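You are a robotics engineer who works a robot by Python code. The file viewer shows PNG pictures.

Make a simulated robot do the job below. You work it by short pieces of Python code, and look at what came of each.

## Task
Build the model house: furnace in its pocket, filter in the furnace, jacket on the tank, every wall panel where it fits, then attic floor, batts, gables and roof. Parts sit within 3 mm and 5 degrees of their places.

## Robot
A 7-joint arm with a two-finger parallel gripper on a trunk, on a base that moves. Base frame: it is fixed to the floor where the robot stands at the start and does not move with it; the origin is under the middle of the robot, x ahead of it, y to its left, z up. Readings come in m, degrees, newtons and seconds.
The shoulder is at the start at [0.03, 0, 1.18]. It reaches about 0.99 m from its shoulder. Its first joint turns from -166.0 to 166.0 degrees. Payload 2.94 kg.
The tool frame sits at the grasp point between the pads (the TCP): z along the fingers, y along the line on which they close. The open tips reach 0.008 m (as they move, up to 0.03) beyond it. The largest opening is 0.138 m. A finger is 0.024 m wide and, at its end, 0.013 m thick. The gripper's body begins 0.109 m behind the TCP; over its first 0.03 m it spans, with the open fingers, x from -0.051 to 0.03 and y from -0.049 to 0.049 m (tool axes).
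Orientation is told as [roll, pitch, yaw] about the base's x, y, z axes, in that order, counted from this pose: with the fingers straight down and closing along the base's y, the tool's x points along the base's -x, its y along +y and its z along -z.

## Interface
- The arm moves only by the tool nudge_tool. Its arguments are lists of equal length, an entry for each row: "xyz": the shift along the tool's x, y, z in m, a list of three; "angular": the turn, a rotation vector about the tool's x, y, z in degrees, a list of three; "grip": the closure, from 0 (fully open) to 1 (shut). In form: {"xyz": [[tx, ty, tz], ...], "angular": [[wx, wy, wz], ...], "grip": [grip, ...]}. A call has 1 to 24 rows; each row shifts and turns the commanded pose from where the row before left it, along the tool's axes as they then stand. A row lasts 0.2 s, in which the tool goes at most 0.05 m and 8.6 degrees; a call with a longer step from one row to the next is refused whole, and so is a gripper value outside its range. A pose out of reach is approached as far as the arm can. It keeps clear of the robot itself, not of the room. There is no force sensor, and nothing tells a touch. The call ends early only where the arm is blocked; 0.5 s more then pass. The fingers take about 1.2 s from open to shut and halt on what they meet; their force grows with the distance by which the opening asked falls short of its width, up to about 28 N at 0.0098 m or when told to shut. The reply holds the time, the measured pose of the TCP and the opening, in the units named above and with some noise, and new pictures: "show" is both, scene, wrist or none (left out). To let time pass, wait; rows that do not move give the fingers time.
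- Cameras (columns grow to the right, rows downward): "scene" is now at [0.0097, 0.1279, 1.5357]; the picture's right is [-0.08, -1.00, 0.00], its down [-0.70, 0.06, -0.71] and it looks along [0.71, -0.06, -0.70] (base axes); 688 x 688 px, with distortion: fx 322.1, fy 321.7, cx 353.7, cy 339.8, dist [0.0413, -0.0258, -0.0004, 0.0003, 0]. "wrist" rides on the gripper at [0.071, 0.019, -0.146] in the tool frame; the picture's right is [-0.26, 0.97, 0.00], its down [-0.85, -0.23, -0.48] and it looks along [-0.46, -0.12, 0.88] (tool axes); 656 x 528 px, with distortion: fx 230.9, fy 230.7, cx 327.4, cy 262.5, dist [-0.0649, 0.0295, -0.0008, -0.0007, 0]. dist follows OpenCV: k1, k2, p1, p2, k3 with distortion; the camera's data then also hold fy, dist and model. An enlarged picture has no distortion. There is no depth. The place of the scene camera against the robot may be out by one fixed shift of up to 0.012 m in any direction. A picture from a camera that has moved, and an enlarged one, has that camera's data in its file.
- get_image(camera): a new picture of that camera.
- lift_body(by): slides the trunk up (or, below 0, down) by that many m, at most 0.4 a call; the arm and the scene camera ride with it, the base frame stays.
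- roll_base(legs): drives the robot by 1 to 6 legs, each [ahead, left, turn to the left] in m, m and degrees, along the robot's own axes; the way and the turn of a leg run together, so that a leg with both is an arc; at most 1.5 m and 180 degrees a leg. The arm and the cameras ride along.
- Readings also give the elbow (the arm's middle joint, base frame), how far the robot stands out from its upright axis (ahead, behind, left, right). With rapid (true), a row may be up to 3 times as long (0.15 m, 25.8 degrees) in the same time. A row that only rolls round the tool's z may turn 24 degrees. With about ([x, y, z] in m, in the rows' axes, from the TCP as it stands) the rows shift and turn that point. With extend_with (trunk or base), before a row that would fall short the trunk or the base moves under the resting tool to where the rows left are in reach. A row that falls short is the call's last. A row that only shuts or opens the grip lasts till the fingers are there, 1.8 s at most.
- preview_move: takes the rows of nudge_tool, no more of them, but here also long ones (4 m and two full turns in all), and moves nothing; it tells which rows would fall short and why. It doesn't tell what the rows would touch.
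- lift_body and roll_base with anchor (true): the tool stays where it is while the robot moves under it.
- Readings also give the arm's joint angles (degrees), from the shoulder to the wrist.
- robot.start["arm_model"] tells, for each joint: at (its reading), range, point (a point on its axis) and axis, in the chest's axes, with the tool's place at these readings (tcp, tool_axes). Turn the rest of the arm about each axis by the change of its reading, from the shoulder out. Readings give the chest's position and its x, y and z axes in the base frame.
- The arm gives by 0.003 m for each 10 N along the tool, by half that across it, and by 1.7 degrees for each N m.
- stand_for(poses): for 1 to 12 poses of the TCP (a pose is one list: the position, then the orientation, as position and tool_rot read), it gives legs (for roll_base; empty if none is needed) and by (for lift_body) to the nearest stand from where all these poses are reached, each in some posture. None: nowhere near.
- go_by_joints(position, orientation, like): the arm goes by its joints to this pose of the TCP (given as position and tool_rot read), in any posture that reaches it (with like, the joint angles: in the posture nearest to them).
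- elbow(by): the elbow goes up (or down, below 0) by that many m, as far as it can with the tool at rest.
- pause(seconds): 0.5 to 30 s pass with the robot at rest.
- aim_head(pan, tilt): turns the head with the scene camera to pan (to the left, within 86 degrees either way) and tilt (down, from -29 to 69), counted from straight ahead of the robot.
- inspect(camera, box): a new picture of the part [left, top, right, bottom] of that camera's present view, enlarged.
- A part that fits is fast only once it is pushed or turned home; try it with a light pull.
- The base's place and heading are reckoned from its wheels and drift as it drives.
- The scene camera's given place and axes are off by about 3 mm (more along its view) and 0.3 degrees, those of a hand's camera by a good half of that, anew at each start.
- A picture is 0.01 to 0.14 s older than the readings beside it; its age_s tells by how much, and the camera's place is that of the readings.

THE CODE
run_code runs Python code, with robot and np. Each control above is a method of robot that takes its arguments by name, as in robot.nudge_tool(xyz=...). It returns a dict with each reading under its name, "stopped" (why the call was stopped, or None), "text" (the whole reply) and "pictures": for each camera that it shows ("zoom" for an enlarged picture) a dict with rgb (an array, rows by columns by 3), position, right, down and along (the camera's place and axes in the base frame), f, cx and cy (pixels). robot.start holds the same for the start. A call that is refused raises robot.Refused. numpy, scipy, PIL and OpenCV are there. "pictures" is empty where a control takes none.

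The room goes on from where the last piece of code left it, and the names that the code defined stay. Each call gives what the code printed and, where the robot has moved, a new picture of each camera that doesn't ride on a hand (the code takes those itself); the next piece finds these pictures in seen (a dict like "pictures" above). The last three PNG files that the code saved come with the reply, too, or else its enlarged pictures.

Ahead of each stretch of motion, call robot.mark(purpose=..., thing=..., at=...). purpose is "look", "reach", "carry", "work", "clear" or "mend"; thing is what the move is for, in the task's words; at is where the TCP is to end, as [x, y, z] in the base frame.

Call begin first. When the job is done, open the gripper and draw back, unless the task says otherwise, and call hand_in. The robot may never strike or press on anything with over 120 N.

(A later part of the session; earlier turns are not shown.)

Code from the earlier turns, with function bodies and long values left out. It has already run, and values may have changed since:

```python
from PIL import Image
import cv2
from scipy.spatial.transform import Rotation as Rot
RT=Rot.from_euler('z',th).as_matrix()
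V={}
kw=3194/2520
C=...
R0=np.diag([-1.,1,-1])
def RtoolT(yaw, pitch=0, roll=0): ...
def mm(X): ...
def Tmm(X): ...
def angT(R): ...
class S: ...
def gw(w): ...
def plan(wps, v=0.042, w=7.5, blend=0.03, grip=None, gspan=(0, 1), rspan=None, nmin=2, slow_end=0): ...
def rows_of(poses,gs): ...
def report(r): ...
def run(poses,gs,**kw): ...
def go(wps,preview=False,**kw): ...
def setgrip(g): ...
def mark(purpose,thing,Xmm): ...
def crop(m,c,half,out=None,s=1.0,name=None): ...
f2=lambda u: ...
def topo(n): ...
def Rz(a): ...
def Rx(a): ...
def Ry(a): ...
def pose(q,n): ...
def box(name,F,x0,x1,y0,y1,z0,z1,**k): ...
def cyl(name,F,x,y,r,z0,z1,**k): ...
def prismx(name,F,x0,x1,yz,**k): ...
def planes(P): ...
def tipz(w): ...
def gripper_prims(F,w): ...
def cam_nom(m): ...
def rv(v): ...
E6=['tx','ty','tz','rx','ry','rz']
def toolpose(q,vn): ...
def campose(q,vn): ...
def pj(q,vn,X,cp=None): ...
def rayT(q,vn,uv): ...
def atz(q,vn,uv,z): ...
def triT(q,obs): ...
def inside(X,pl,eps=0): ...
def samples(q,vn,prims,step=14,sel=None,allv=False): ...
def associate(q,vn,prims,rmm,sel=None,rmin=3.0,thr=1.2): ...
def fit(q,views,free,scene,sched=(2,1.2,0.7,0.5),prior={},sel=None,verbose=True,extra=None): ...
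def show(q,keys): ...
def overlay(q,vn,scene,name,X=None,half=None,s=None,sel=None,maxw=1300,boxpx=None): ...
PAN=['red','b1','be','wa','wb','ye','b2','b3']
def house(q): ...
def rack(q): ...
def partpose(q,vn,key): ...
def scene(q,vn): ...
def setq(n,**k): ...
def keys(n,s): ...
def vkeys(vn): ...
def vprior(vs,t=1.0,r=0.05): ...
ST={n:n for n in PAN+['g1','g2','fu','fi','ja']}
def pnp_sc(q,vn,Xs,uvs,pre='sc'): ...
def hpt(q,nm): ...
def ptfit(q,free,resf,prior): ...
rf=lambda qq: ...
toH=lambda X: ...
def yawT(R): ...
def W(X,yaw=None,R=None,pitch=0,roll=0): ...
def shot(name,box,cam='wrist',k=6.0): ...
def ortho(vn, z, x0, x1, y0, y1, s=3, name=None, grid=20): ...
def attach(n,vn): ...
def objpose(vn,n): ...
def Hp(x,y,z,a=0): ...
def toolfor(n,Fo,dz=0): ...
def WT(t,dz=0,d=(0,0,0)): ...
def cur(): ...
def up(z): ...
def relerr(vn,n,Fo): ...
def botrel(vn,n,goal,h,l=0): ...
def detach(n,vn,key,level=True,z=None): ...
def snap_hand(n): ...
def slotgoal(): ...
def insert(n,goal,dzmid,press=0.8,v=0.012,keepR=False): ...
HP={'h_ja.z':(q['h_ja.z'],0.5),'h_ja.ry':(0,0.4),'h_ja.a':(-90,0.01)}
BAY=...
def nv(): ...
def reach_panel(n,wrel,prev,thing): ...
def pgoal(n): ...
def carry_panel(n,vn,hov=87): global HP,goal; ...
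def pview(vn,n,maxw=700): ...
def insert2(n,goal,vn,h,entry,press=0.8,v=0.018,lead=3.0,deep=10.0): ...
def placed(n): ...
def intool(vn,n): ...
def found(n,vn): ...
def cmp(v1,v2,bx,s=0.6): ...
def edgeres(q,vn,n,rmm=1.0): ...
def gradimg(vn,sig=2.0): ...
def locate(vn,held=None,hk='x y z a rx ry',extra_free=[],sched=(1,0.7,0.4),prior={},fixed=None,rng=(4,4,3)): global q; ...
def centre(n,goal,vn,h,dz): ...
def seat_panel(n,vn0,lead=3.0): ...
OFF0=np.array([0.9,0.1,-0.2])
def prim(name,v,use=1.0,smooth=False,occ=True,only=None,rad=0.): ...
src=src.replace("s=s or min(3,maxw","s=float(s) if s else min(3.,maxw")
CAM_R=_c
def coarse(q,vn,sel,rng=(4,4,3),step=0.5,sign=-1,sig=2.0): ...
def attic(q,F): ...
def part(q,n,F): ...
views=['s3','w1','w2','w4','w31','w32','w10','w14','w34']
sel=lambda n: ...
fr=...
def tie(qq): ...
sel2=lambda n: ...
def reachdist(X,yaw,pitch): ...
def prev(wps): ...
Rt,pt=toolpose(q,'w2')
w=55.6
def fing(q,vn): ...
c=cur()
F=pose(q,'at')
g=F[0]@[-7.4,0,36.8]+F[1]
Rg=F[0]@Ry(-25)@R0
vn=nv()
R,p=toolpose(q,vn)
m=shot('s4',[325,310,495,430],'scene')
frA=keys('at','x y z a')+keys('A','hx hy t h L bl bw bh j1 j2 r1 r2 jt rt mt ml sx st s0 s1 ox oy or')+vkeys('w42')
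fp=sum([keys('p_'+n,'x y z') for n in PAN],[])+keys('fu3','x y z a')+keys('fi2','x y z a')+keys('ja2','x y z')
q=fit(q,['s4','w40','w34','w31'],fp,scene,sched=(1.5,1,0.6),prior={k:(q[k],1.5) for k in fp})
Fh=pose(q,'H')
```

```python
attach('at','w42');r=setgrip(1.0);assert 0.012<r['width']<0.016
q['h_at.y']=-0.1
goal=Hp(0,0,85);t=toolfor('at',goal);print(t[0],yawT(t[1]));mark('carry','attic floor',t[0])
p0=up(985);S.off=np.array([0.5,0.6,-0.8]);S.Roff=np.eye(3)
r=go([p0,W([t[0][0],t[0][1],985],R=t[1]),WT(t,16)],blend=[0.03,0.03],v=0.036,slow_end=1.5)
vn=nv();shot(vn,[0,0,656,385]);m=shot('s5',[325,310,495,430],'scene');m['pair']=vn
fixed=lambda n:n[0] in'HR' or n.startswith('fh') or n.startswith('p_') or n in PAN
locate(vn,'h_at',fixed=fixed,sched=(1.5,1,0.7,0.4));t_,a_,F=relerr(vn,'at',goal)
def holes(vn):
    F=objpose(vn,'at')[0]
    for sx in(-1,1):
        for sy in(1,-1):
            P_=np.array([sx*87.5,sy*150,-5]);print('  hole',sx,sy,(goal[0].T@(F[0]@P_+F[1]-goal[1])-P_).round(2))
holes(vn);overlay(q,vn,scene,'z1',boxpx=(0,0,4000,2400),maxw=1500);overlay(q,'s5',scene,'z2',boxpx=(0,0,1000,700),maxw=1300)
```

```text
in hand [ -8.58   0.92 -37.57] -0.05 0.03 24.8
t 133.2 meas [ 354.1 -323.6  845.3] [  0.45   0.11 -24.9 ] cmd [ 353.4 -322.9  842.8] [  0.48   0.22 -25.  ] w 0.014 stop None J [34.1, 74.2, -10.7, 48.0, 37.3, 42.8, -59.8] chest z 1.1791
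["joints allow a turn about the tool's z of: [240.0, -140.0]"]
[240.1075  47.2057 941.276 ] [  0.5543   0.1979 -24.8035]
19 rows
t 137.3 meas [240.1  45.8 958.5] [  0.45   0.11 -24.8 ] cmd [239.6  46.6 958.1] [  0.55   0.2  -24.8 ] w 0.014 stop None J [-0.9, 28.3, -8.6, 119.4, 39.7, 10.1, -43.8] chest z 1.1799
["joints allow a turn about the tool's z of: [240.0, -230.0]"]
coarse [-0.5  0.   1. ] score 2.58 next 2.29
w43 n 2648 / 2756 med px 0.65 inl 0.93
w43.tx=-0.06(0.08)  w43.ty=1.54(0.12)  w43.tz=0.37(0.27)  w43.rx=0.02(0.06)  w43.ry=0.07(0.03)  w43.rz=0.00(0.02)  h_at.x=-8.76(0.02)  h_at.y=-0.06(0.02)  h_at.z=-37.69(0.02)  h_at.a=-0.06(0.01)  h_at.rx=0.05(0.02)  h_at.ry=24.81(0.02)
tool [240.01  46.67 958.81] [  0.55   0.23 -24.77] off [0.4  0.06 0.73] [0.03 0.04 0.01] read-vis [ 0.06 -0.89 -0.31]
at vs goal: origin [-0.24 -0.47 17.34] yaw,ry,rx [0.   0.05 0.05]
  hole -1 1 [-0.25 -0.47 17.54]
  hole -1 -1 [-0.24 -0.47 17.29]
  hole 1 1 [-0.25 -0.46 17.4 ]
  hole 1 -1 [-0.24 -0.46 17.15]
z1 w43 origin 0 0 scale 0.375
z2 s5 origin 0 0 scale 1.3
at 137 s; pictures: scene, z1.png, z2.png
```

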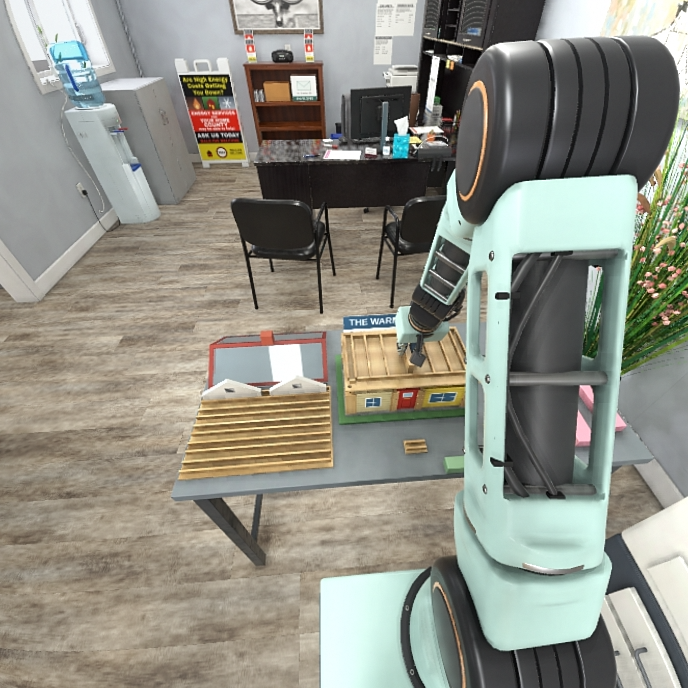

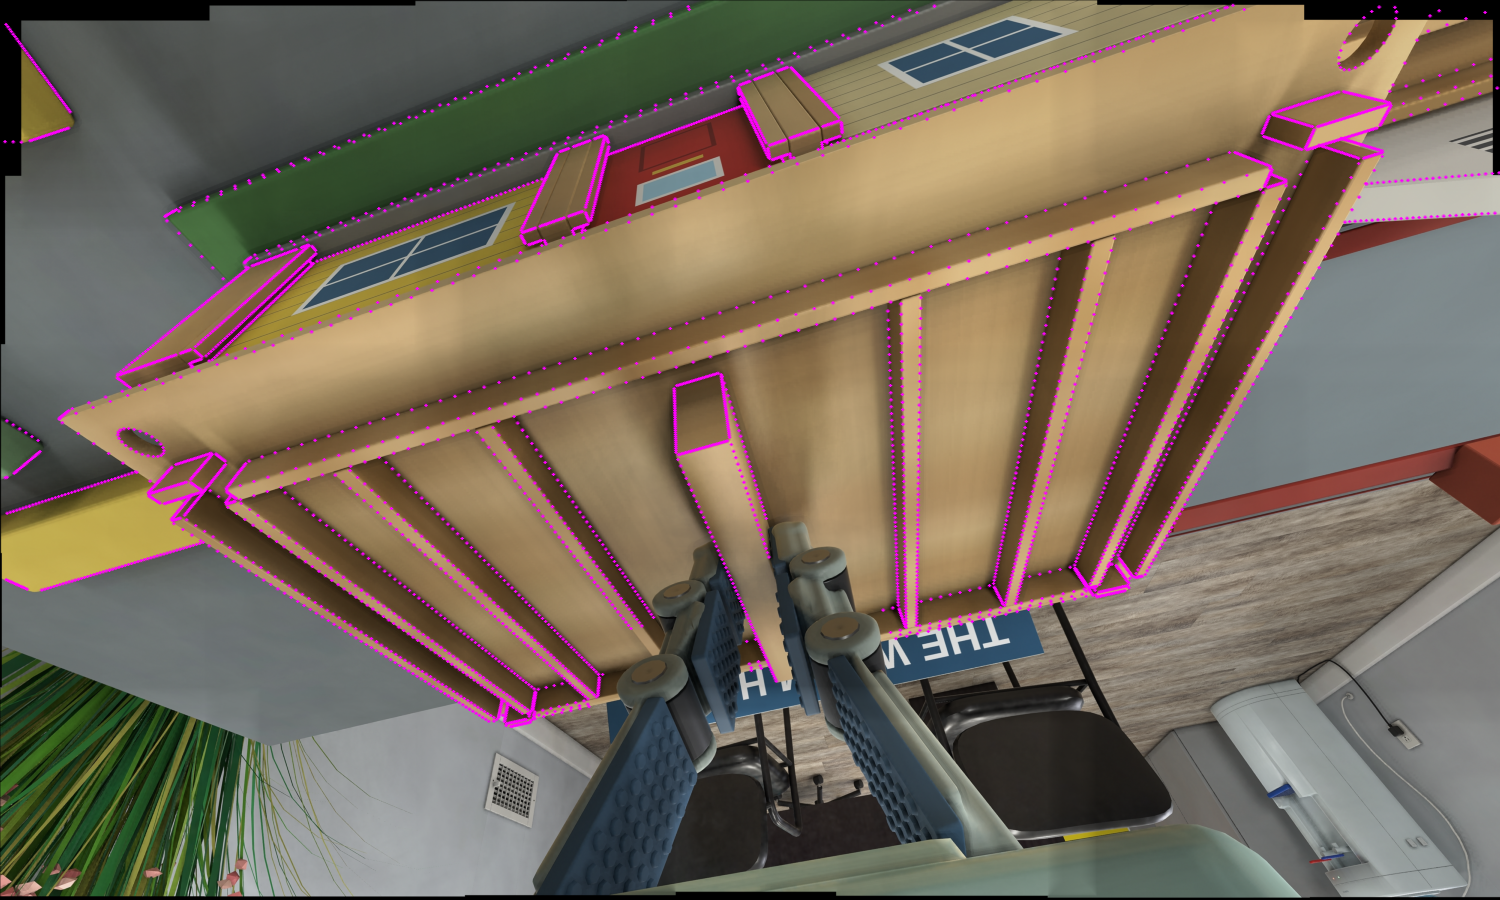

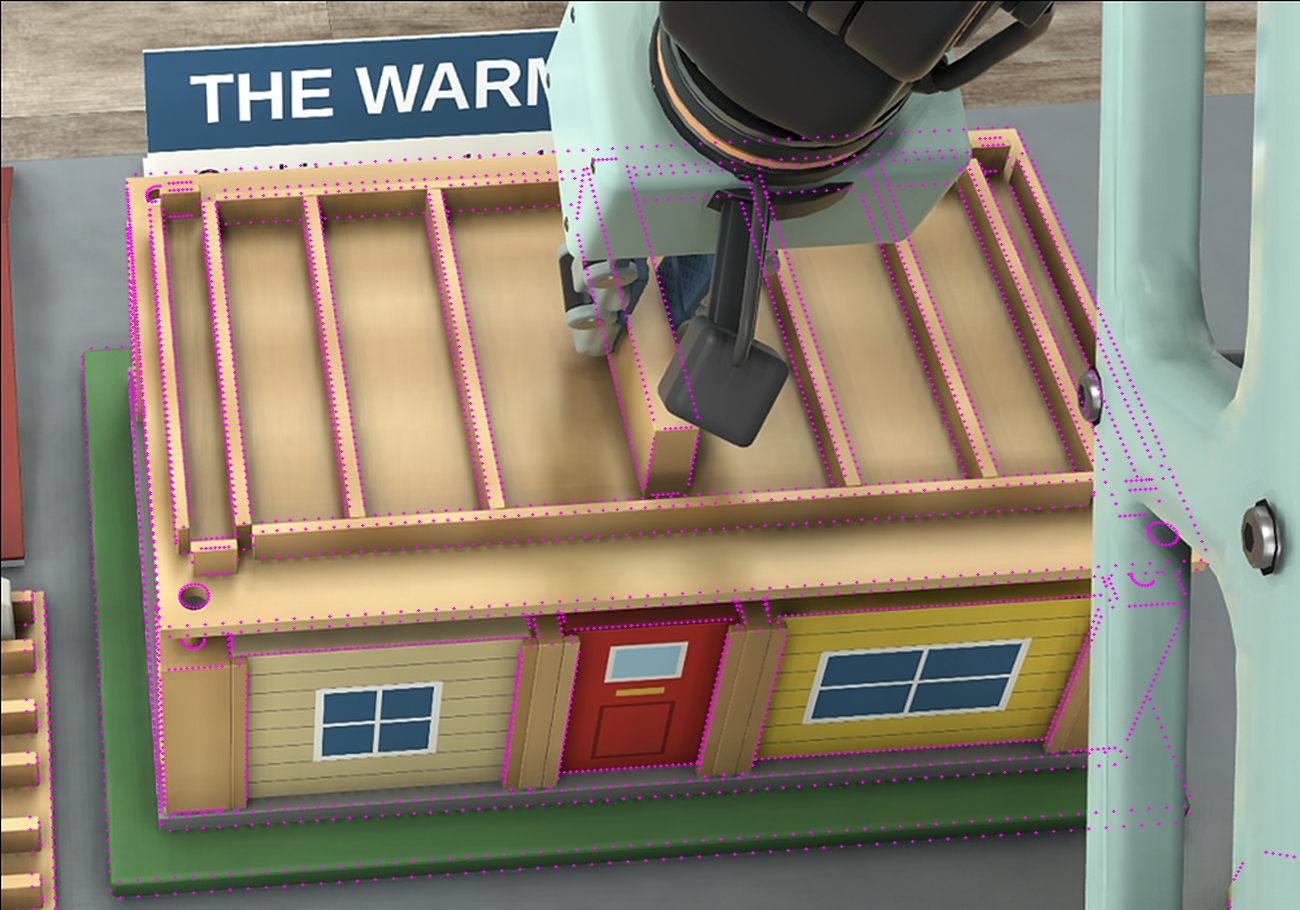

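```python
r=insert('at',goal,12.5,v=0.006,press=0.8)
vn=nv();shot(vn,[0,0,656,385])
locate(vn,'h_at',fixed=fixed,sched=(1.5,1,0.7,0.4));t_,a_,F=relerr(vn,'at',goal);holes(vn)
overlay(q,vn,scene,'z1',boxpx=(0,0,4000,2000),maxw=1400)
```

```text
t 138.7 meas [240.9  46.6 942.3] [  0.45   0.11 -24.9 ] cmd [239.8  47.1 939.9] [  0.57   0.15 -24.85] w 0.014 stop None J [2.5, 30.4, -4.5, 119.3, 40.8, 7.3, -45.6] chest z 1.18
["joints allow a turn about the tool's z of: [250.0, -230.0]"]
coarse [-0.5  0.5  1.5] score 2.59 next 2.11
w44 n 2605 / 2689 med px 0.76 inl 0.93
w44.tx=-1.19(0.09)  w44.ty=1.45(0.10)  w44.tz=0.15(0.23)  w44.rx=0.03(0.06)  w44.ry=-0.19(0.04)  w44.rz=-0.01(0.02)  h_at.x=-8.77(0.02)  h_at.y=-0.05(0.02)  h_at.z=-37.68(0.02)  h_at.a=-0.03(0.01)  h_at.rx=0.07(0.02)  h_at.ry=24.82(0.02)
tool [240.65  47.3  942.06] [  0.62   0.15 -25.  ] off [0.83 0.19 2.14] [-0.03 -0.15  0.04] read-vis [ 0.22 -0.73  0.24]
at vs goal: origin [0.55 0.09 0.64] yaw,ry,rx [ 0.06 -0.18 -0.05]
  hole -1 1 [ 0.41 -0.01  0.24]
  hole -1 -1 [ 0.72 -0.01  0.49]
  hole 1 1 [0.41 0.18 0.78]
  hole 1 -1 [0.72 0.18 1.03]
z1 w44 origin 0 0 scale 0.35
at 139 s; pictures: scene, z1.png
```

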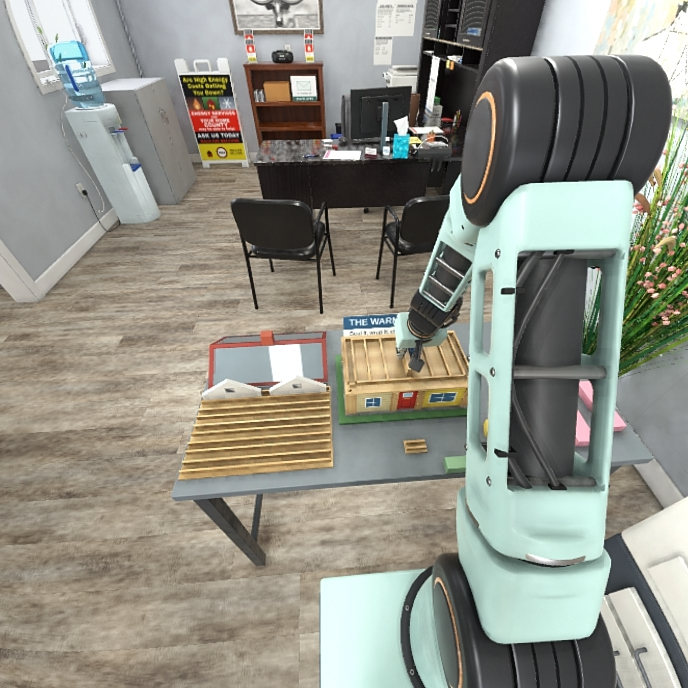

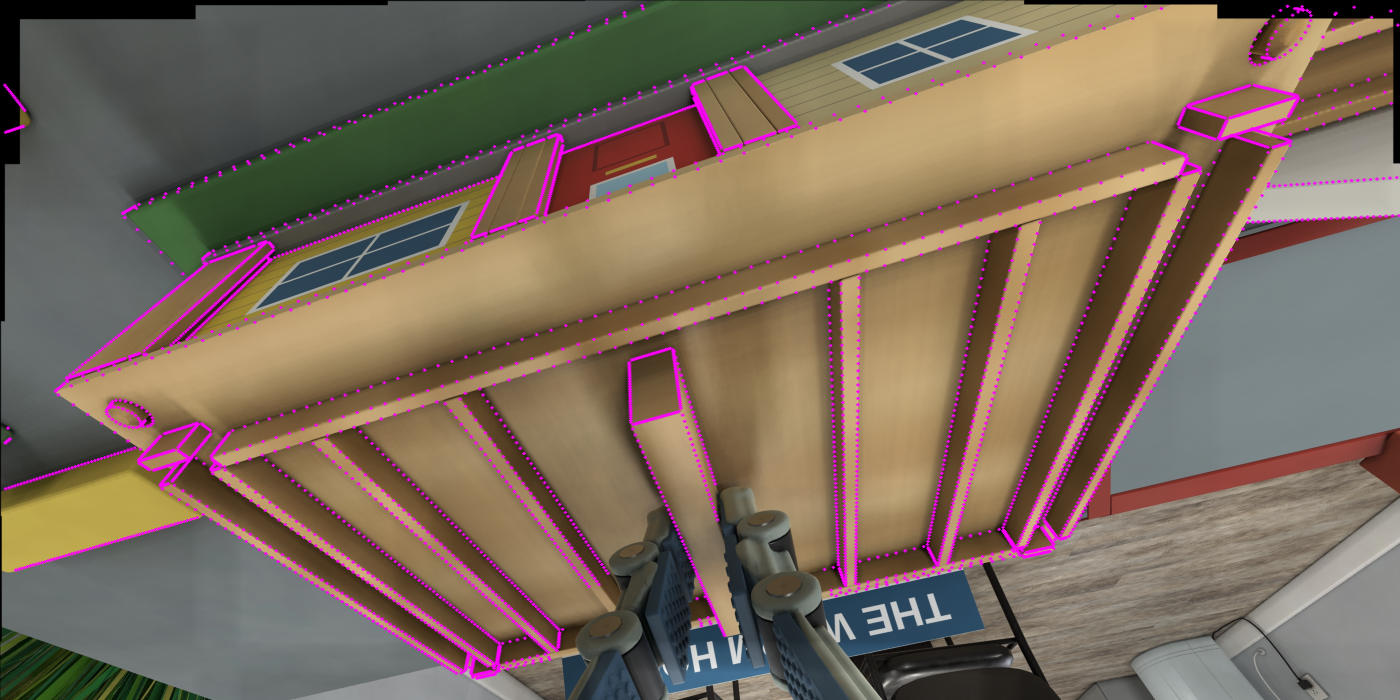

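```python
g=Hp(0.4,0,85.2);setq('at2',x=g[1][0],y=g[1][1],z=g[1][2],a=q['H.a']);ST['at']='at2'
c=cur();mark('clear','attic floor',[c[0],c[1],1000]);setgrip(gw(34))
S.off=np.array([0.8,0.6,-0.8]);S.Roff=np.eye(3)
n='bg1';g=np.array([q[n+'.x'],q[n+'.y'],q[n+'.z']-11+tipz(28)]);mark('reach','batt',g)
r=go([up(1015),W([g[0],g[1],985],q[n+'.a']),W(g+[0,0,18],q[n+'.a'])],grip=gw(34),blend=[0.035,0.06],slow_end=1)
vn=nv();shot(vn,[110,40,656,385]);locate(vn)
print(intool(vn,n).round(2));overlay(q,vn,scene,'z1',boxpx=(0,0,3300,2150),maxw=1100)
```

```text
t 139.4 meas [238.4  46.6 939.9] [  0.45   0.11 -24.9 ] cmd [239.8  47.1 939.9] [  0.57   0.15 -24.85] w 0.0335 stop None J [2.8, 30.4, -4.1, 119.5, 40.9, 6.9, -45.8] chest z 1.1799
["joints allow a turn about the tool's z of: [250.0, -230.0]"]
17 rows
t 143.2 meas [ 119.4 -304.6  864.7] [0.5 0.  0. ] cmd [ 120.5 -303.7  864. ] [0.54 0.   0.  ] w 0.0335 stop None J [28.2, 55.2, -24.4, 85.5, 28.4, 45.5, -63.4] chest z 1.1798
["joints allow a turn about the tool's z of: [260.0, -160.0]"]
coarse [-2.  -0.5  0. ] score 3.2 next 2.2
w45 n 900 / 905 med px 0.38 inl 0.95
w45.tx=-0.62(0.05)  w45.ty=-0.21(0.06)  w45.tz=-0.54(0.05)  w45.rx=-0.03(0.02)  w45.ry=0.01(0.04)  w45.rz=0.01(0.01)
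tool [ 119.08 -302.57  863.7 ] [0.47 0.07 0.12] off [-1.47  1.08 -0.35] [ 0.07  0.12 -0.06] read-vis [ 0.32 -1.99  1.  ]
[  2.34  -0.55 -37.42]
z1 w45 origin 0 0 scale 0.333
at 143 s; pictures: scene, z1.png
```

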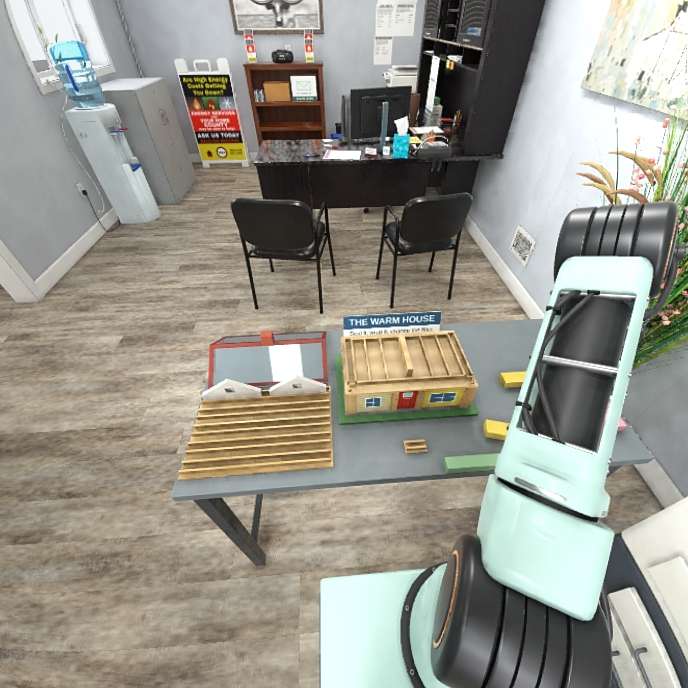

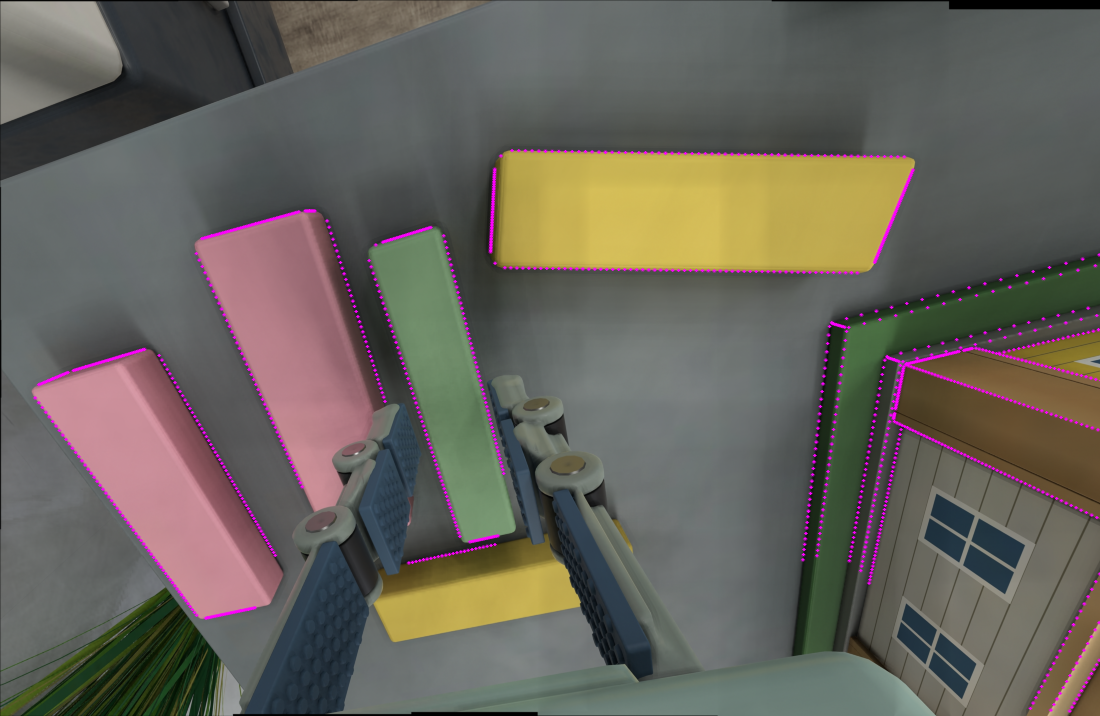

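```python
q['B.wp']=44.3
for b in('bp1','bp2'):q[b+'.y']-=0.6
fb=sum([keys(b,'x y a') for b in('bp1','bp2','bg1')],[])
q=fit(q,['w45','w2','s3','w1'],fb,scene,sched=(0.6,0.4),sel=sel,verbose=False);show(q,fb)
BY=dict(bg1=116,bg2=-116,bp1=30,bp2=-30,by1=77,by2=-77)
def Ap(x,y,z,a=0):
    F=pose(q,'at2');return (F[0]@Rz(a),F[0]@np.array([x,y,z],float)+F[1])
isat=lambda s:s.startswith('at.')
def carry_batt(n,vn,hov=18.5):
    global HP,goal
    w=round(q['B.w'+n[1]]);attach(n,vn);r=setgrip(gw(w-13));assert abs(r['width']*1000-w)<2.5,r['width']
    HP=snap_hand(n);k='h_'+n;HP[k+'.z']=(q[k+'.z'],0.4);HP[k+'.x']=(q[k+'.x'],0.8);HP[k+'.ry']=(q[k+'.ry'],0.5);HP[k+'.rx']=(0,1.0)
    goal=Ap(0,BY[n],26);t=toolfor(n,goal);mark('carry','batt',t[0])
    p0=up(1012);S.off=OFF0.copy();S.Roff=np.eye(3)
    go([p0,W([t[0][0],t[0][1],1016],R=t[1]),WT(t,hov)],blend=[0.07,0.03],slow_end=1)
    vn=nv();shot(vn,[110,40,560,385]);locate(vn,k,prior=HP,fixed=isat);botrel2(vn,n)
    return vn
def botrel2(vn,n):
    t,a,F=relerr(vn,n,goal)
    for x in(-70,70):print('  bottom at x=%d:'%x,(goal[0].T@(F[0]@[x,0,-26]+F[1]-goal[1])-[x,0,-26]).round(2))
def bview(vn,n,maxw=800):
    F=objpose(vn,n)[0];uv=pj(q,vn,np.array([[x,y,z] for x in(-90,90) for y in(-45,45) for z in(0,-45)])@F[0].T+F[1]);H_,W_=V[vn]['rgb'].shape[:2]
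    a=np.maximum(uv.min(0),0);b=np.minimum(uv.max(0),[W_,H_]);overlay(q,vn,scene,'z1',boxpx=(a[0],a[1],b[0],b[1]),maxw=maxw)
g=np.array([q[n+'.x'],q[n+'.y'],q[n+'.z']-11+tipz(28)])
r=go([W(g,q[n+'.a'])],v=0.012)
vn=nv();shot(vn,[110,40,656,385]);locate(vn);print(intool(vn,n).round(2));assert found(n,vn)
OFF0=np.array([0.5,0.7,-0.4]);vn=carry_batt(n,vn);bview(vn,n,1000)
```

```text
bp1.x=103.71(0.06)  bp1.y=-357.83(0.04)  bp1.a=-1.67(0.06)  bp2.x=135.68(0.06)  bp2.y=-449.45(0.04)  bp2.a=0.65(0.07)  bg1.x=121.32(0.07)  bg1.y=-303.08(0.04)  bg1.a=0.55(0.06)
4 rows
t 144.4 meas [ 120.7 -305.2  847.3] [ 0.4  0.  -0.1] cmd [ 122.8 -304.2  845.6] [ 0.61 -0.07 -0.12] w 0.0335 stop None J [28.7, 57.3, -23.5, 84.4, 28.8, 44.3, -63.4] chest z 1.1798
["joints allow a turn about the tool's z of: [260.0, -160.0]"]
coarse [-0.5  0.   1. ] score 3.33 next 2.27
w46 n 818 / 827 med px 0.29 inl 0.97
w46.tx=-0.77(0.04)  w46.ty=0.85(0.05)  w46.tz=-0.08(0.05)  w46.rx=0.03(0.02)  w46.ry=0.07(0.04)  w46.rz=-0.03(0.01)
tool [ 121.72 -303.67  846.67] [0.45 0.04 0.03] off [-1.06  0.5   1.07] [ 0.11  0.15 -0.16] read-vis [-1.06 -1.54  0.63]
[ -0.39   0.57 -20.4 ]
bg1 edge points 121 median px 0.14 contrast 13.5
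in hand [ -0.39   0.57 -20.4 ] 0.1 -0.04 -0.03
t 145.1 meas [ 120.5 -305.2  847.4] [ 0.4  0.  -0.1] cmd [ 122.8 -304.2  845.6] [ 0.61 -0.07 -0.12] w 0.0284 stop None J [28.7, 57.3, -23.6, 84.3, 28.8, 44.4, -63.4] chest z 1.1798
["joints allow a turn about the tool's z of: [260.0, -160.0]"]
20 rows
t 149.6 meas [247.9 161.6 970.5] [0.4 0.4 0. ] cmd [247.3 162.6 969.1] [ 0.54 -0.    0.03] w 0.0284 stop None J [-24.8, 41.1, -25.0, 91.2, 21.0, 52.4, -7.7] chest z 1.1795
["joints allow a turn about the tool's z of: [210.0, -220.0]"]
coarse [-1.   0.   0.5] score 3.27 next 2.6
w47 n 1450 / 1488 med px 0.73 inl 0.86
w47.tx=-1.02(0.07)  w47.ty=0.46(0.04)  w47.tz=-0.27(0.10)  w47.rx=0.02(0.03)  w47.ry=0.06(0.04)  w47.rz=0.02(0.02)  h_bg1.x=-0.43(0.18)  h_bg1.y=-0.13(0.11)  h_bg1.z=-20.30(0.31)  h_bg1.a=0.06(0.10)  h_bg1.rx=-0.62(0.41)  h_bg1.ry=-0.18(0.37)
tool [247.61 163.66 969.67] [0.36 0.39 0.02] off [0.32 1.1  0.6 ] [ 0.39 -0.02 -0.18] read-vis [ 0.33 -2.04  0.83]
bg1 vs goal: origin [-0.21  0.52 19.59] yaw,ry,rx [-0.12 -0.17 -0.24]
  bottom at x=-70: [-0.13  0.56 19.39]
  bottom at x=70: [-0.14  0.26 19.8 ]
z1 w47 origin 711 329 scale 0.668
at 150 s; pictures: scene, z1.png
```

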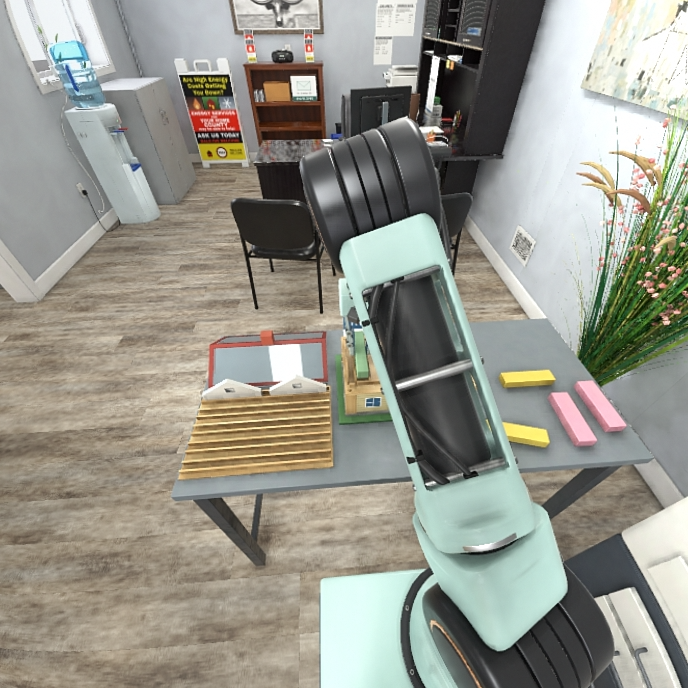

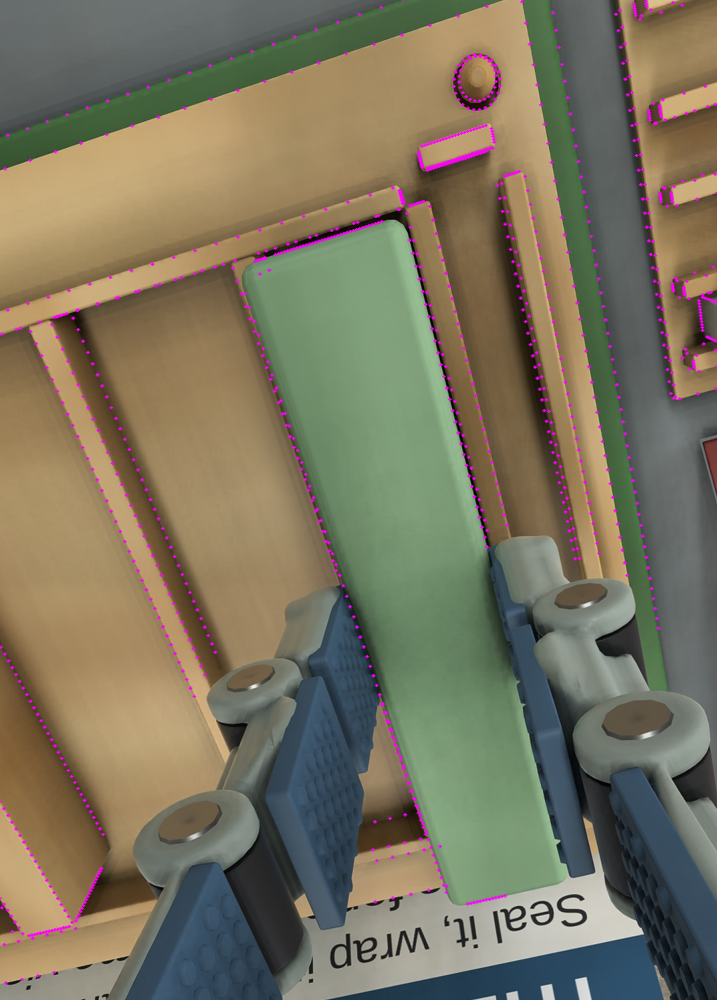

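```python
def lower_batt(n,vn0,zend=-0.4,lead=2.5):
    F=partpose(q,vn0,ST[n]);Rt,pt=toolpose(q,vn0)
    a=Rot.from_matrix(goal[0].T@F[0]).as_euler('ZYX',degrees=True)[0];Rc=Rz(-a) if abs(a)>0.15 else np.eye(3)
    b=F[0]@[0,0,-26]+F[1];bg=goal[0]@[0,0,-26]+goal[1];t1=(bg+Rc@(pt-b),Rc@Rt)
    z0=13+lead;k=max(1,int(np.ceil((z0-zend)/5.5)));zs=np.linspace(z0,zend,k+1)
    run([WT(t1,z) for z in zs],[S.g]*len(zs))
    vn=nv();shot(vn,[110,40,560,385]);locate(vn,'h_'+n,prior=HP,fixed=isat);botrel2(vn,n)
    return vn
vn=lower_batt(n,vn);bview(vn,n,600)
```

```text
t 150.8 meas [247.9 161.4 950.4] [0.4 0.4 0. ] cmd [247.4 162.1 949.1] [ 0.54 -0.    0.03] w 0.0284 stop None J [-24.1, 42.8, -24.2, 91.7, 21.6, 50.2, -8.3] chest z 1.1795
["joints allow a turn about the tool's z of: [210.0, -220.0]"]
coarse [-0.5 -0.5  0.5] score 3.03 next 2.47
w48 n 1418 / 1485 med px 0.88 inl 0.8
w48.tx=-0.45(0.06)  w48.ty=0.02(0.04)  w48.tz=-0.00(0.09)  w48.rx=0.01(0.03)  w48.ry=-0.08(0.04)  w48.rz=0.04(0.02)  h_bg1.x=-0.44(0.18)  h_bg1.y=-0.13(0.11)  h_bg1.z=-20.32(0.30)  h_bg1.a=0.03(0.10)  h_bg1.rx=-0.68(0.41)  h_bg1.ry=-0.22(0.37)
tool [247.7  162.83 950.47] [0.37 0.38 0.01] off [0.27 0.68 1.4 ] [ 0.38 -0.02 -0.16] read-vis [ 0.21 -1.44 -0.07]
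bg1 vs goal: origin [-0.13 -0.31  0.39] yaw,ry,rx [-0.13 -0.21 -0.31]
  bottom at x=-70: [-0.04 -0.29  0.13]
  bottom at x=70: [-0.04 -0.61  0.64]
z1 w48 origin 711 329 scale 0.401
at 151 s; pictures: scene, z1.png
```

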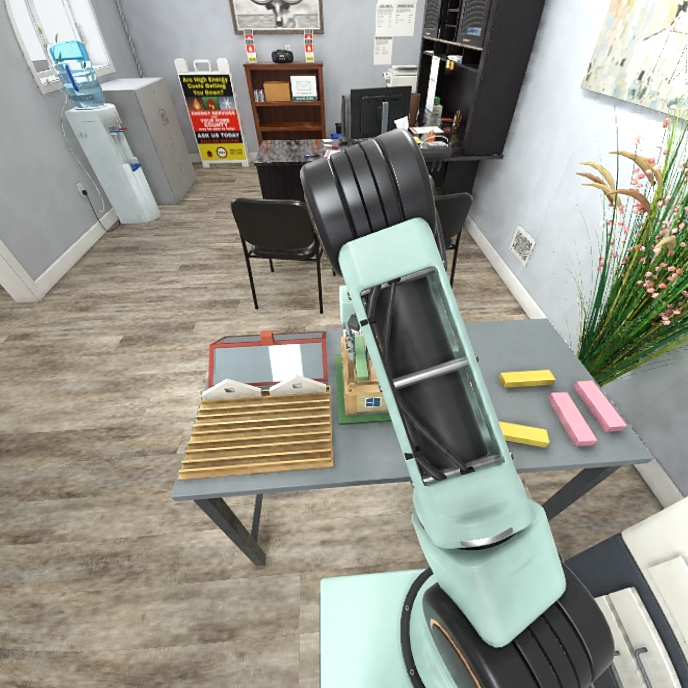

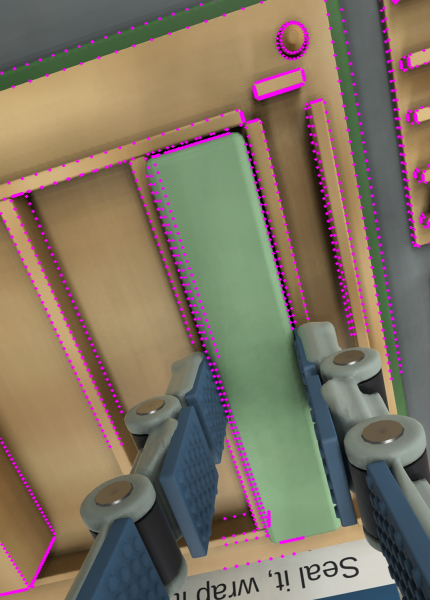

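```python
src=src.replace("    return np.array(N),np.array(D)\n","    return np.array(N),np.array(D)+P['rad']*0.8\n")
_c=CAM_R;_part=part;exec(src);CAM_R=_c;open('lib.py','w').write(src)
def bplaced(n):
    g=Ap(0,BY[n],26);setq('p_'+n,x=g[1][0],y=g[1][1],z=g[1][2],a=q['at2.a']);ST[n]='p_'+n
def reach_batt(n,d,wrel,off,release=True,mid=None):
    c=cur()
    if release: mark('clear','batt',[c[0],c[1],1000]);setgrip(gw(wrel))
    S.off=np.array(off,float);S.Roff=np.eye(3);w=round(q['B.w'+n[1]])
    g=np.array([q[n+'.x'],q[n+'.y'],q[n+'.z']-d+tipz(w)]);mark('reach','batt',g)
    go([up(1008),W([g[0],g[1],mid or 1000],q[n+'.a']),W(g,q[n+'.a'])],grip=gw(w+14),gspan=(0.2,0.7),blend=[0.025,0.06],slow_end=1)
    vn=nv();shot(vn,[60,40,620,385]);locate(vn,extra_free=keys(n,'x y a'),prior={n+'.x':(q[n+'.x'],0.4),n+'.y':(q[n+'.y'],0.4),n+'.a':(q[n+'.a'],0.3)})
    t=intool(vn,n);print('batt in tool',t.round(2),'depth',(t[2]+tipz(w)).round(2));return vn
bplaced('bg1');n='bg2'
vn=reach_batt(n,11,38,[1.2,0.5,-0.3]);assert found(n,vn) and np.abs(intool(vn,n)[:2]).max()<3
OFF0=np.array([0.0,0.7,0.2]);vn=carry_batt(n,vn);bview(vn,n,700)
```

```text
t 151.3 meas [248.2 161.1 950.1] [0.4 0.  0. ] cmd [247.4 162.1 949.1] [ 0.54 -0.    0.03] w 0.0375 stop None J [-24.3, 42.9, -24.3, 91.6, 21.4, 50.2, -8.0] chest z 1.1795
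["joints allow a turn about the tool's z of: [210.0, -220.0]"]
20 rows
t 155.7 meas [  1.4 -79.8 846.7] [90.1 -0.1  0.1] cmd [  3.2 -80.9 845.7] [90.42  0.    0.  ] w 0.0416 stop None J [24.2, 35.3, -6.6, 133.6, 18.6, 11.8, -137.7] chest z 1.1797
["joints allow a turn about the tool's z of: [360.0, -120.0]"]
coarse [-0.5  0.5  0. ] score 2.89 next 2.2
w49 n 620 / 622 med px 0.23 inl 0.98
w49.tx=0.76(0.09)  w49.ty=1.05(0.09)  w49.tz=-0.53(0.15)  w49.rx=0.02(0.05)  w49.ry=0.04(0.07)  w49.rz=0.04(0.03)  bg2.x=4.48(0.08)  bg2.y=-80.31(0.13)  bg2.a=90.46(0.07)
tool [  3.73 -80.01 845.44] [90.26 -0.15  0.12] off [ 0.48  0.84 -0.3 ] [-0.15  0.12 -0.16] read-vis [-2.36  0.2   1.26]
batt in tool [ -0.25  -0.79 -18.98] depth 11.0
bg2 edge points 141 median px 0.17 contrast 14.2
in hand [ -0.25  -0.79 -18.98] 0.19 -0.12 -0.15
t 156.4 meas [  1.4 -79.9 846.9] [90.1 -0.1  0.1] cmd [  3.2 -80.9 845.7] [90.42  0.    0.  ] w 0.0282 stop None J [24.2, 35.3, -6.6, 133.6, 18.6, 11.8, -137.6] chest z 1.1797
["joints allow a turn about the tool's z of: [360.0, -120.0]"]
20 rows
t 161.0 meas [249.9 -70.  967.8] [ 0.7 -0.   0.3] cmd [249.9 -69.4 967. ] [ 0.54 -0.    0.15] w 0.0282 stop None J [-3.0, 45.2, -29.8, 85.9, 25.2, 55.9, -34.0] chest z 1.1795
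["joints allow a turn about the tool's z of: [230.0, -190.0]"]
coarse [ 0.   0.5 -0.5] score 3.06 next 2.57
w50 n 1285 / 1321 med px 0.55 inl 0.91
w50.tx=0.39(0.07)  w50.ty=0.22(0.05)  w50.tz=-0.77(0.08)  w50.rx=-0.06(0.03)  w50.ry=-0.02(0.04)  w50.rz=-0.00(0.02)  h_bg2.x=-0.33(0.18)  h_bg2.y=-0.17(0.11)  h_bg2.z=-18.90(0.30)  h_bg2.a=-0.10(0.10)  h_bg2.rx=1.02(0.44)  h_bg2.ry=-0.10(0.36)
tool [249.57 -67.8  967.68] [0.52 0.08 0.3 ] off [-0.3   1.64  0.64] [ 0.08  0.16 -0.02] read-vis [ 0.36 -2.22  0.12]
bg2 vs goal: origin [-0.42  0.9  19.02] yaw,ry,rx [-0.12  0.2   1.1 ]
  bottom at x=-70: [-0.5   1.55 19.27]
  bottom at x=70: [-0.51  1.25 18.78]
z1 w50 origin 711 326 scale 0.467
at 161 s; pictures: scene, z1.png
```

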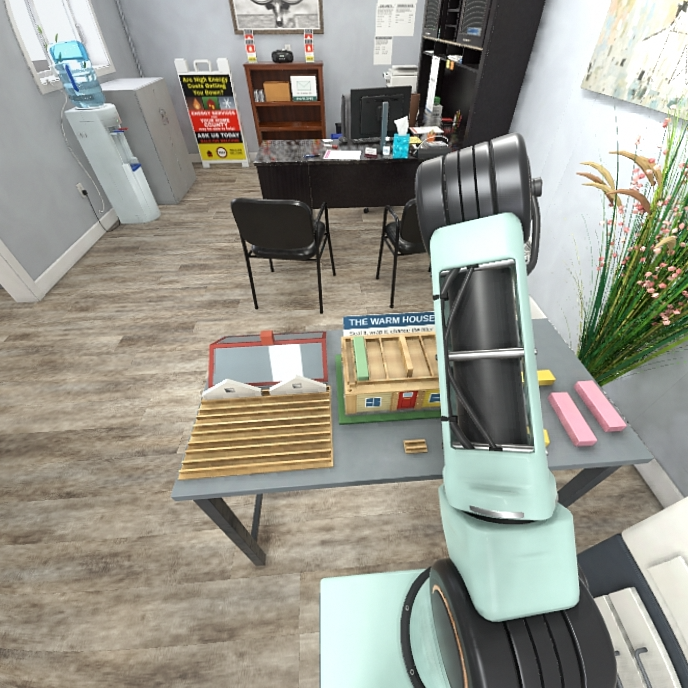

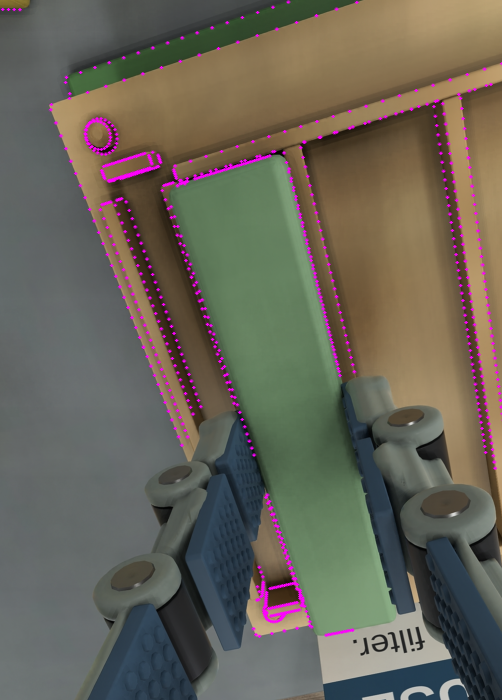

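```python
S.off[1]-=0.2
vn=lower_batt(n,vn);bview(vn,n,600)
```

```text
t 162.1 meas [249.6 -69.8 949.2] [ 0.7 -0.   0.2] cmd [250.4 -70.6 947.6] [ 0.54 -0.    0.15] w 0.0282 stop None J [-2.3, 46.8, -28.9, 86.3, 25.9, 53.8, -34.6] chest z 1.1795
["joints allow a turn about the tool's z of: [230.0, -190.0]"]
coarse [-1.   0.   0.5] score 3.2 next 2.65
w51 n 1212 / 1265 med px 0.56 inl 0.91
w51.tx=-1.55(0.05)  w51.ty=0.44(0.04)  w51.tz=0.40(0.08)  w51.rx=-0.02(0.03)  w51.ry=-0.08(0.04)  w51.rz=-0.07(0.02)  h_bg2.x=-0.35(0.18)  h_bg2.y=-0.11(0.11)  h_bg2.z=-19.06(0.30)  h_bg2.a=-0.08(0.10)  h_bg2.rx=-0.31(0.43)  h_bg2.ry=-0.17(0.37)
tool [249.61 -69.14 949.12] [0.54 0.07 0.21] off [-0.78  1.49  1.49] [ 0.07  0.07 -0.  ] read-vis [ 0.   -0.65  0.08]
bg2 vs goal: origin [-0.39 -0.39  0.29] yaw,ry,rx [-0.08  0.04 -0.25]
  bottom at x=-70: [-0.41 -0.4   0.34]
  bottom at x=70: [-0.41 -0.61  0.24]
z1 w51 origin 708 328 scale 0.399
at 162 s; pictures: scene, z1.png
```

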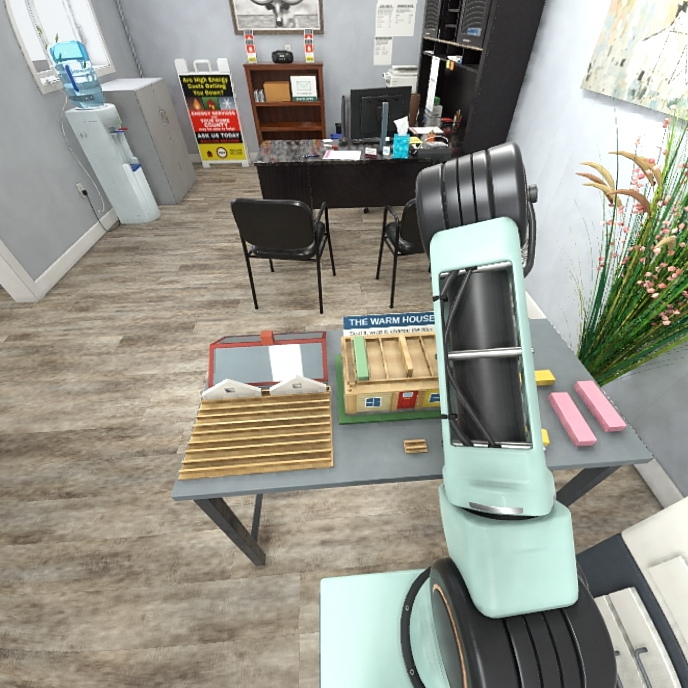

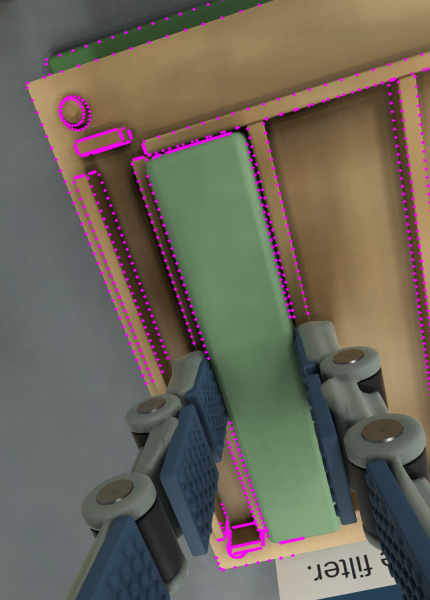

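```python
bplaced('bg2');n='bp1'
vn=reach_batt(n,6.6,38,[-1.0,0.8,0.0],mid=985);found(n,vn);bview(vn,n,700)
```

```text
t 162.7 meas [250.6 -70.5 948.3] [ 0.7 -0.   0.3] cmd [250.4 -70.6 947.6] [ 0.54 -0.    0.15] w 0.0372 stop None J [-3.1, 47.2, -30.1, 86.3, 27.0, 54.1, -35.3] chest z 1.1792
["joints allow a turn about the tool's z of: [230.0, -190.0]"]
15 rows
t 166.2 meas [ 103.4 -358.8  848.6] [-1.6   0.21  0.29] cmd [ 104.7 -358.6  848.4] [-1.67  0.    0.  ] w 0.0576 stop None J [32.6, 61.4, -27.4, 76.7, 31.9, 49.9, -66.5] chest z 1.1788
["joints allow a turn about the tool's z of: [250.0, -160.0]"]
coarse [-0.5  0.5 -0.5] score 3.69 next 2.36
w52 n 562 / 565 med px 0.48 inl 0.94
w52.tx=0.16(0.06)  w52.ty=1.45(0.10)  w52.tz=-0.24(0.10)  w52.rx=0.05(0.05)  w52.ry=0.03(0.06)  w52.rz=0.03(0.02)  bp1.x=103.73(0.09)  bp1.y=-357.61(0.10)  bp1.a=-1.58(0.08)
tool [ 103.45 -357.21  847.93] [-1.61  0.34  0.45] off [-1.26  1.43 -0.44] [0.34 0.45 0.06] read-vis [-0.05 -1.59  0.67]
batt in tool [  0.47  -0.52 -21.96] depth 7.05
bp1 edge points 158 median px 0.68 contrast 30.2
z1 w52 origin 1027 345 scale 0.474
at 166 s; pictures: scene, z1.png
```

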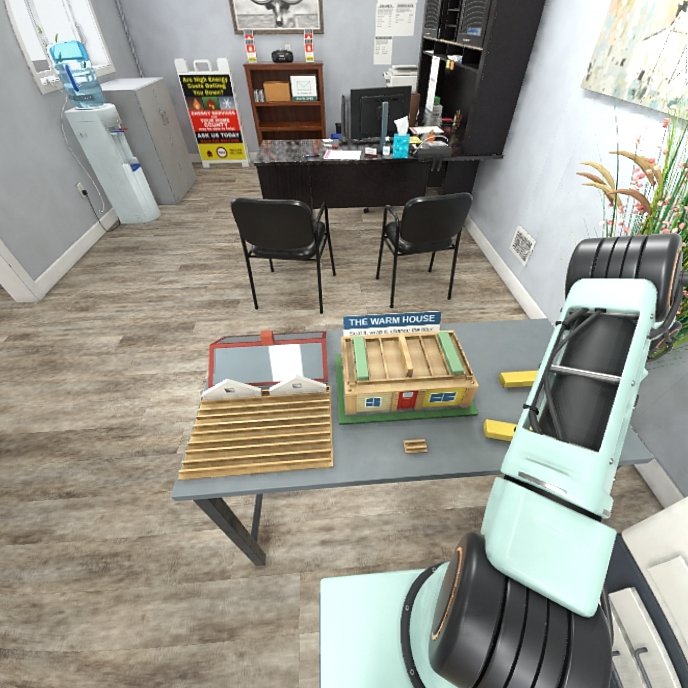

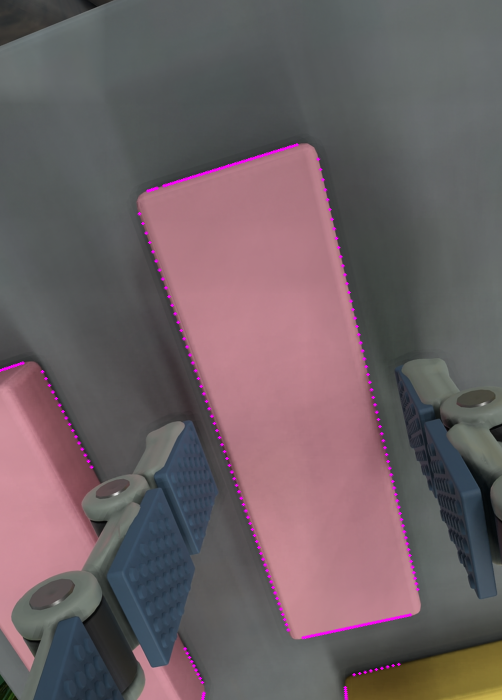

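```python
for b in('bp1','bp2','by1','by2'): q[b+'.z']=826.5
def grip_batt(n,dz=0.):
    global HP
    w=round(q['B.w'+n[1]]);p=S.p+np.array([0,0,dz/1000])
    r=run([(p,S.R),(p,S.R)],[gw(w+6),gw(w-13)]) if dz else setgrip(gw(w-13))
    assert abs(r['width']*1000-w)<2.5,r['width']
    vn=nv();shot(vn,[60,40,620,385]);locate(vn,extra_free=keys(n,'x y a'),prior={n+'.x':(q[n+'.x'],0.4),n+'.y':(q[n+'.y'],1),n+'.a':(q[n+'.a'],0.5)})
    attach(n,vn);print('depth',(q['h_'+n+'.z']+tipz(r['width']*1000)).round(2));return vn
def carry_batt2(n,hov=18.5):
    global HP,goal
    HP=snap_hand(n);k='h_'+n;HP[k+'.z']=(q[k+'.z'],0.4);HP[k+'.x']=(q[k+'.x'],0.8);HP[k+'.ry']=(q[k+'.ry'],0.5);HP[k+'.rx']=(0,0.6)
    goal=Ap(0,BY[n],26);t=toolfor(n,goal);mark('carry','batt',t[0])
    p0=up(1016);S.off=OFF0.copy();S.Roff=np.eye(3)
    go([p0,W([t[0][0],t[0][1],1024],R=t[1]),WT(t,hov)],blend=[0.07,0.025],slow_end=1)
    vn=nv();shot(vn,[110,40,560,385]);locate(vn,k,prior=HP,fixed=isat);botrel2(vn,n)
    return vn
vn=grip_batt(n,0.8)
OFF0=np.array([0.0,1.1,0.6]);vn=carry_batt2(n,hov=36);bview(vn,n,800)
```

```text
t 167.1 meas [ 103.9 -359.   850.3] [-1.6   0.21  0.19] cmd [ 104.7 -358.6  849.2] [-1.67  0.    0.  ] w 0.0444 stop None J [32.6, 61.3, -27.5, 76.7, 31.9, 50.0, -66.5] chest z 1.1788
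["joints allow a turn about the tool's z of: [250.0, -160.0]"]
coarse [-1. -1.  0.] score 3.41 next 2.45
w53 n 550 / 555 med px 0.24 inl 0.97
w53.tx=-0.87(0.06)  w53.ty=0.01(0.11)  w53.tz=-0.15(0.10)  w53.rx=-0.04(0.05)  w53.ry=0.12(0.06)  w53.rz=-0.01(0.02)  bp1.x=103.77(0.09)  bp1.y=-356.81(0.11)  bp1.a=-1.51(0.09)
tool [ 103.36 -356.94  849.36] [-1.62  0.26  0.35] off [-1.35  1.69  0.18] [0.26 0.35 0.05] read-vis [ 0.51 -2.06  0.94]
in hand [  0.55   0.05 -22.86] 0.11 -0.25 -0.36
depth 6.12
19 rows
t 171.3 meas [247.  76. 990.] [0.5 0.2 0. ] cmd [247.8  76.2 988. ] [ 0.54 -0.    0.36] w 0.0444 stop None J [-19.7, 40.1, -30.8, 91.7, 23.9, 55.1, -19.2] chest z 1.179
["joints allow a turn about the tool's z of: [220.0, -210.0]"]
coarse [-0.5  0.5 -0.5] score 3.48 next 2.81
w54 n 1548 / 1595 med px 0.89 inl 0.78
w54.tx=0.37(0.07)  w54.ty=1.35(0.07)  w54.tz=-0.67(0.05)  w54.rx=-0.01(0.03)  w54.ry=-0.03(0.05)  w54.rz=-0.08(0.01)  h_bp1.x=0.49(0.15)  h_bp1.y=-0.12(0.07)  h_bp1.z=-22.71(0.23)  h_bp1.a=-0.08(0.08)  h_bp1.rx=-0.06(0.53)  h_bp1.ry=-0.42(0.28)
tool [247.14  77.47 987.97] [0.42 0.14 0.22] off [-0.65  1.32 -0.06] [ 0.14 -0.14 -0.12] read-vis [-0.19 -1.48  2.03]
bp1 vs goal: origin [-0.65  0.27 35.49] yaw,ry,rx [-0.19 -0.2   0.08]
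  bottom at x=-70: [-0.56  0.54 35.25]
  bottom at x=70: [-0.56  0.06 35.73]
z1 w54 origin 728 345 scale 0.543
at 171 s; pictures: scene, z1.png
```

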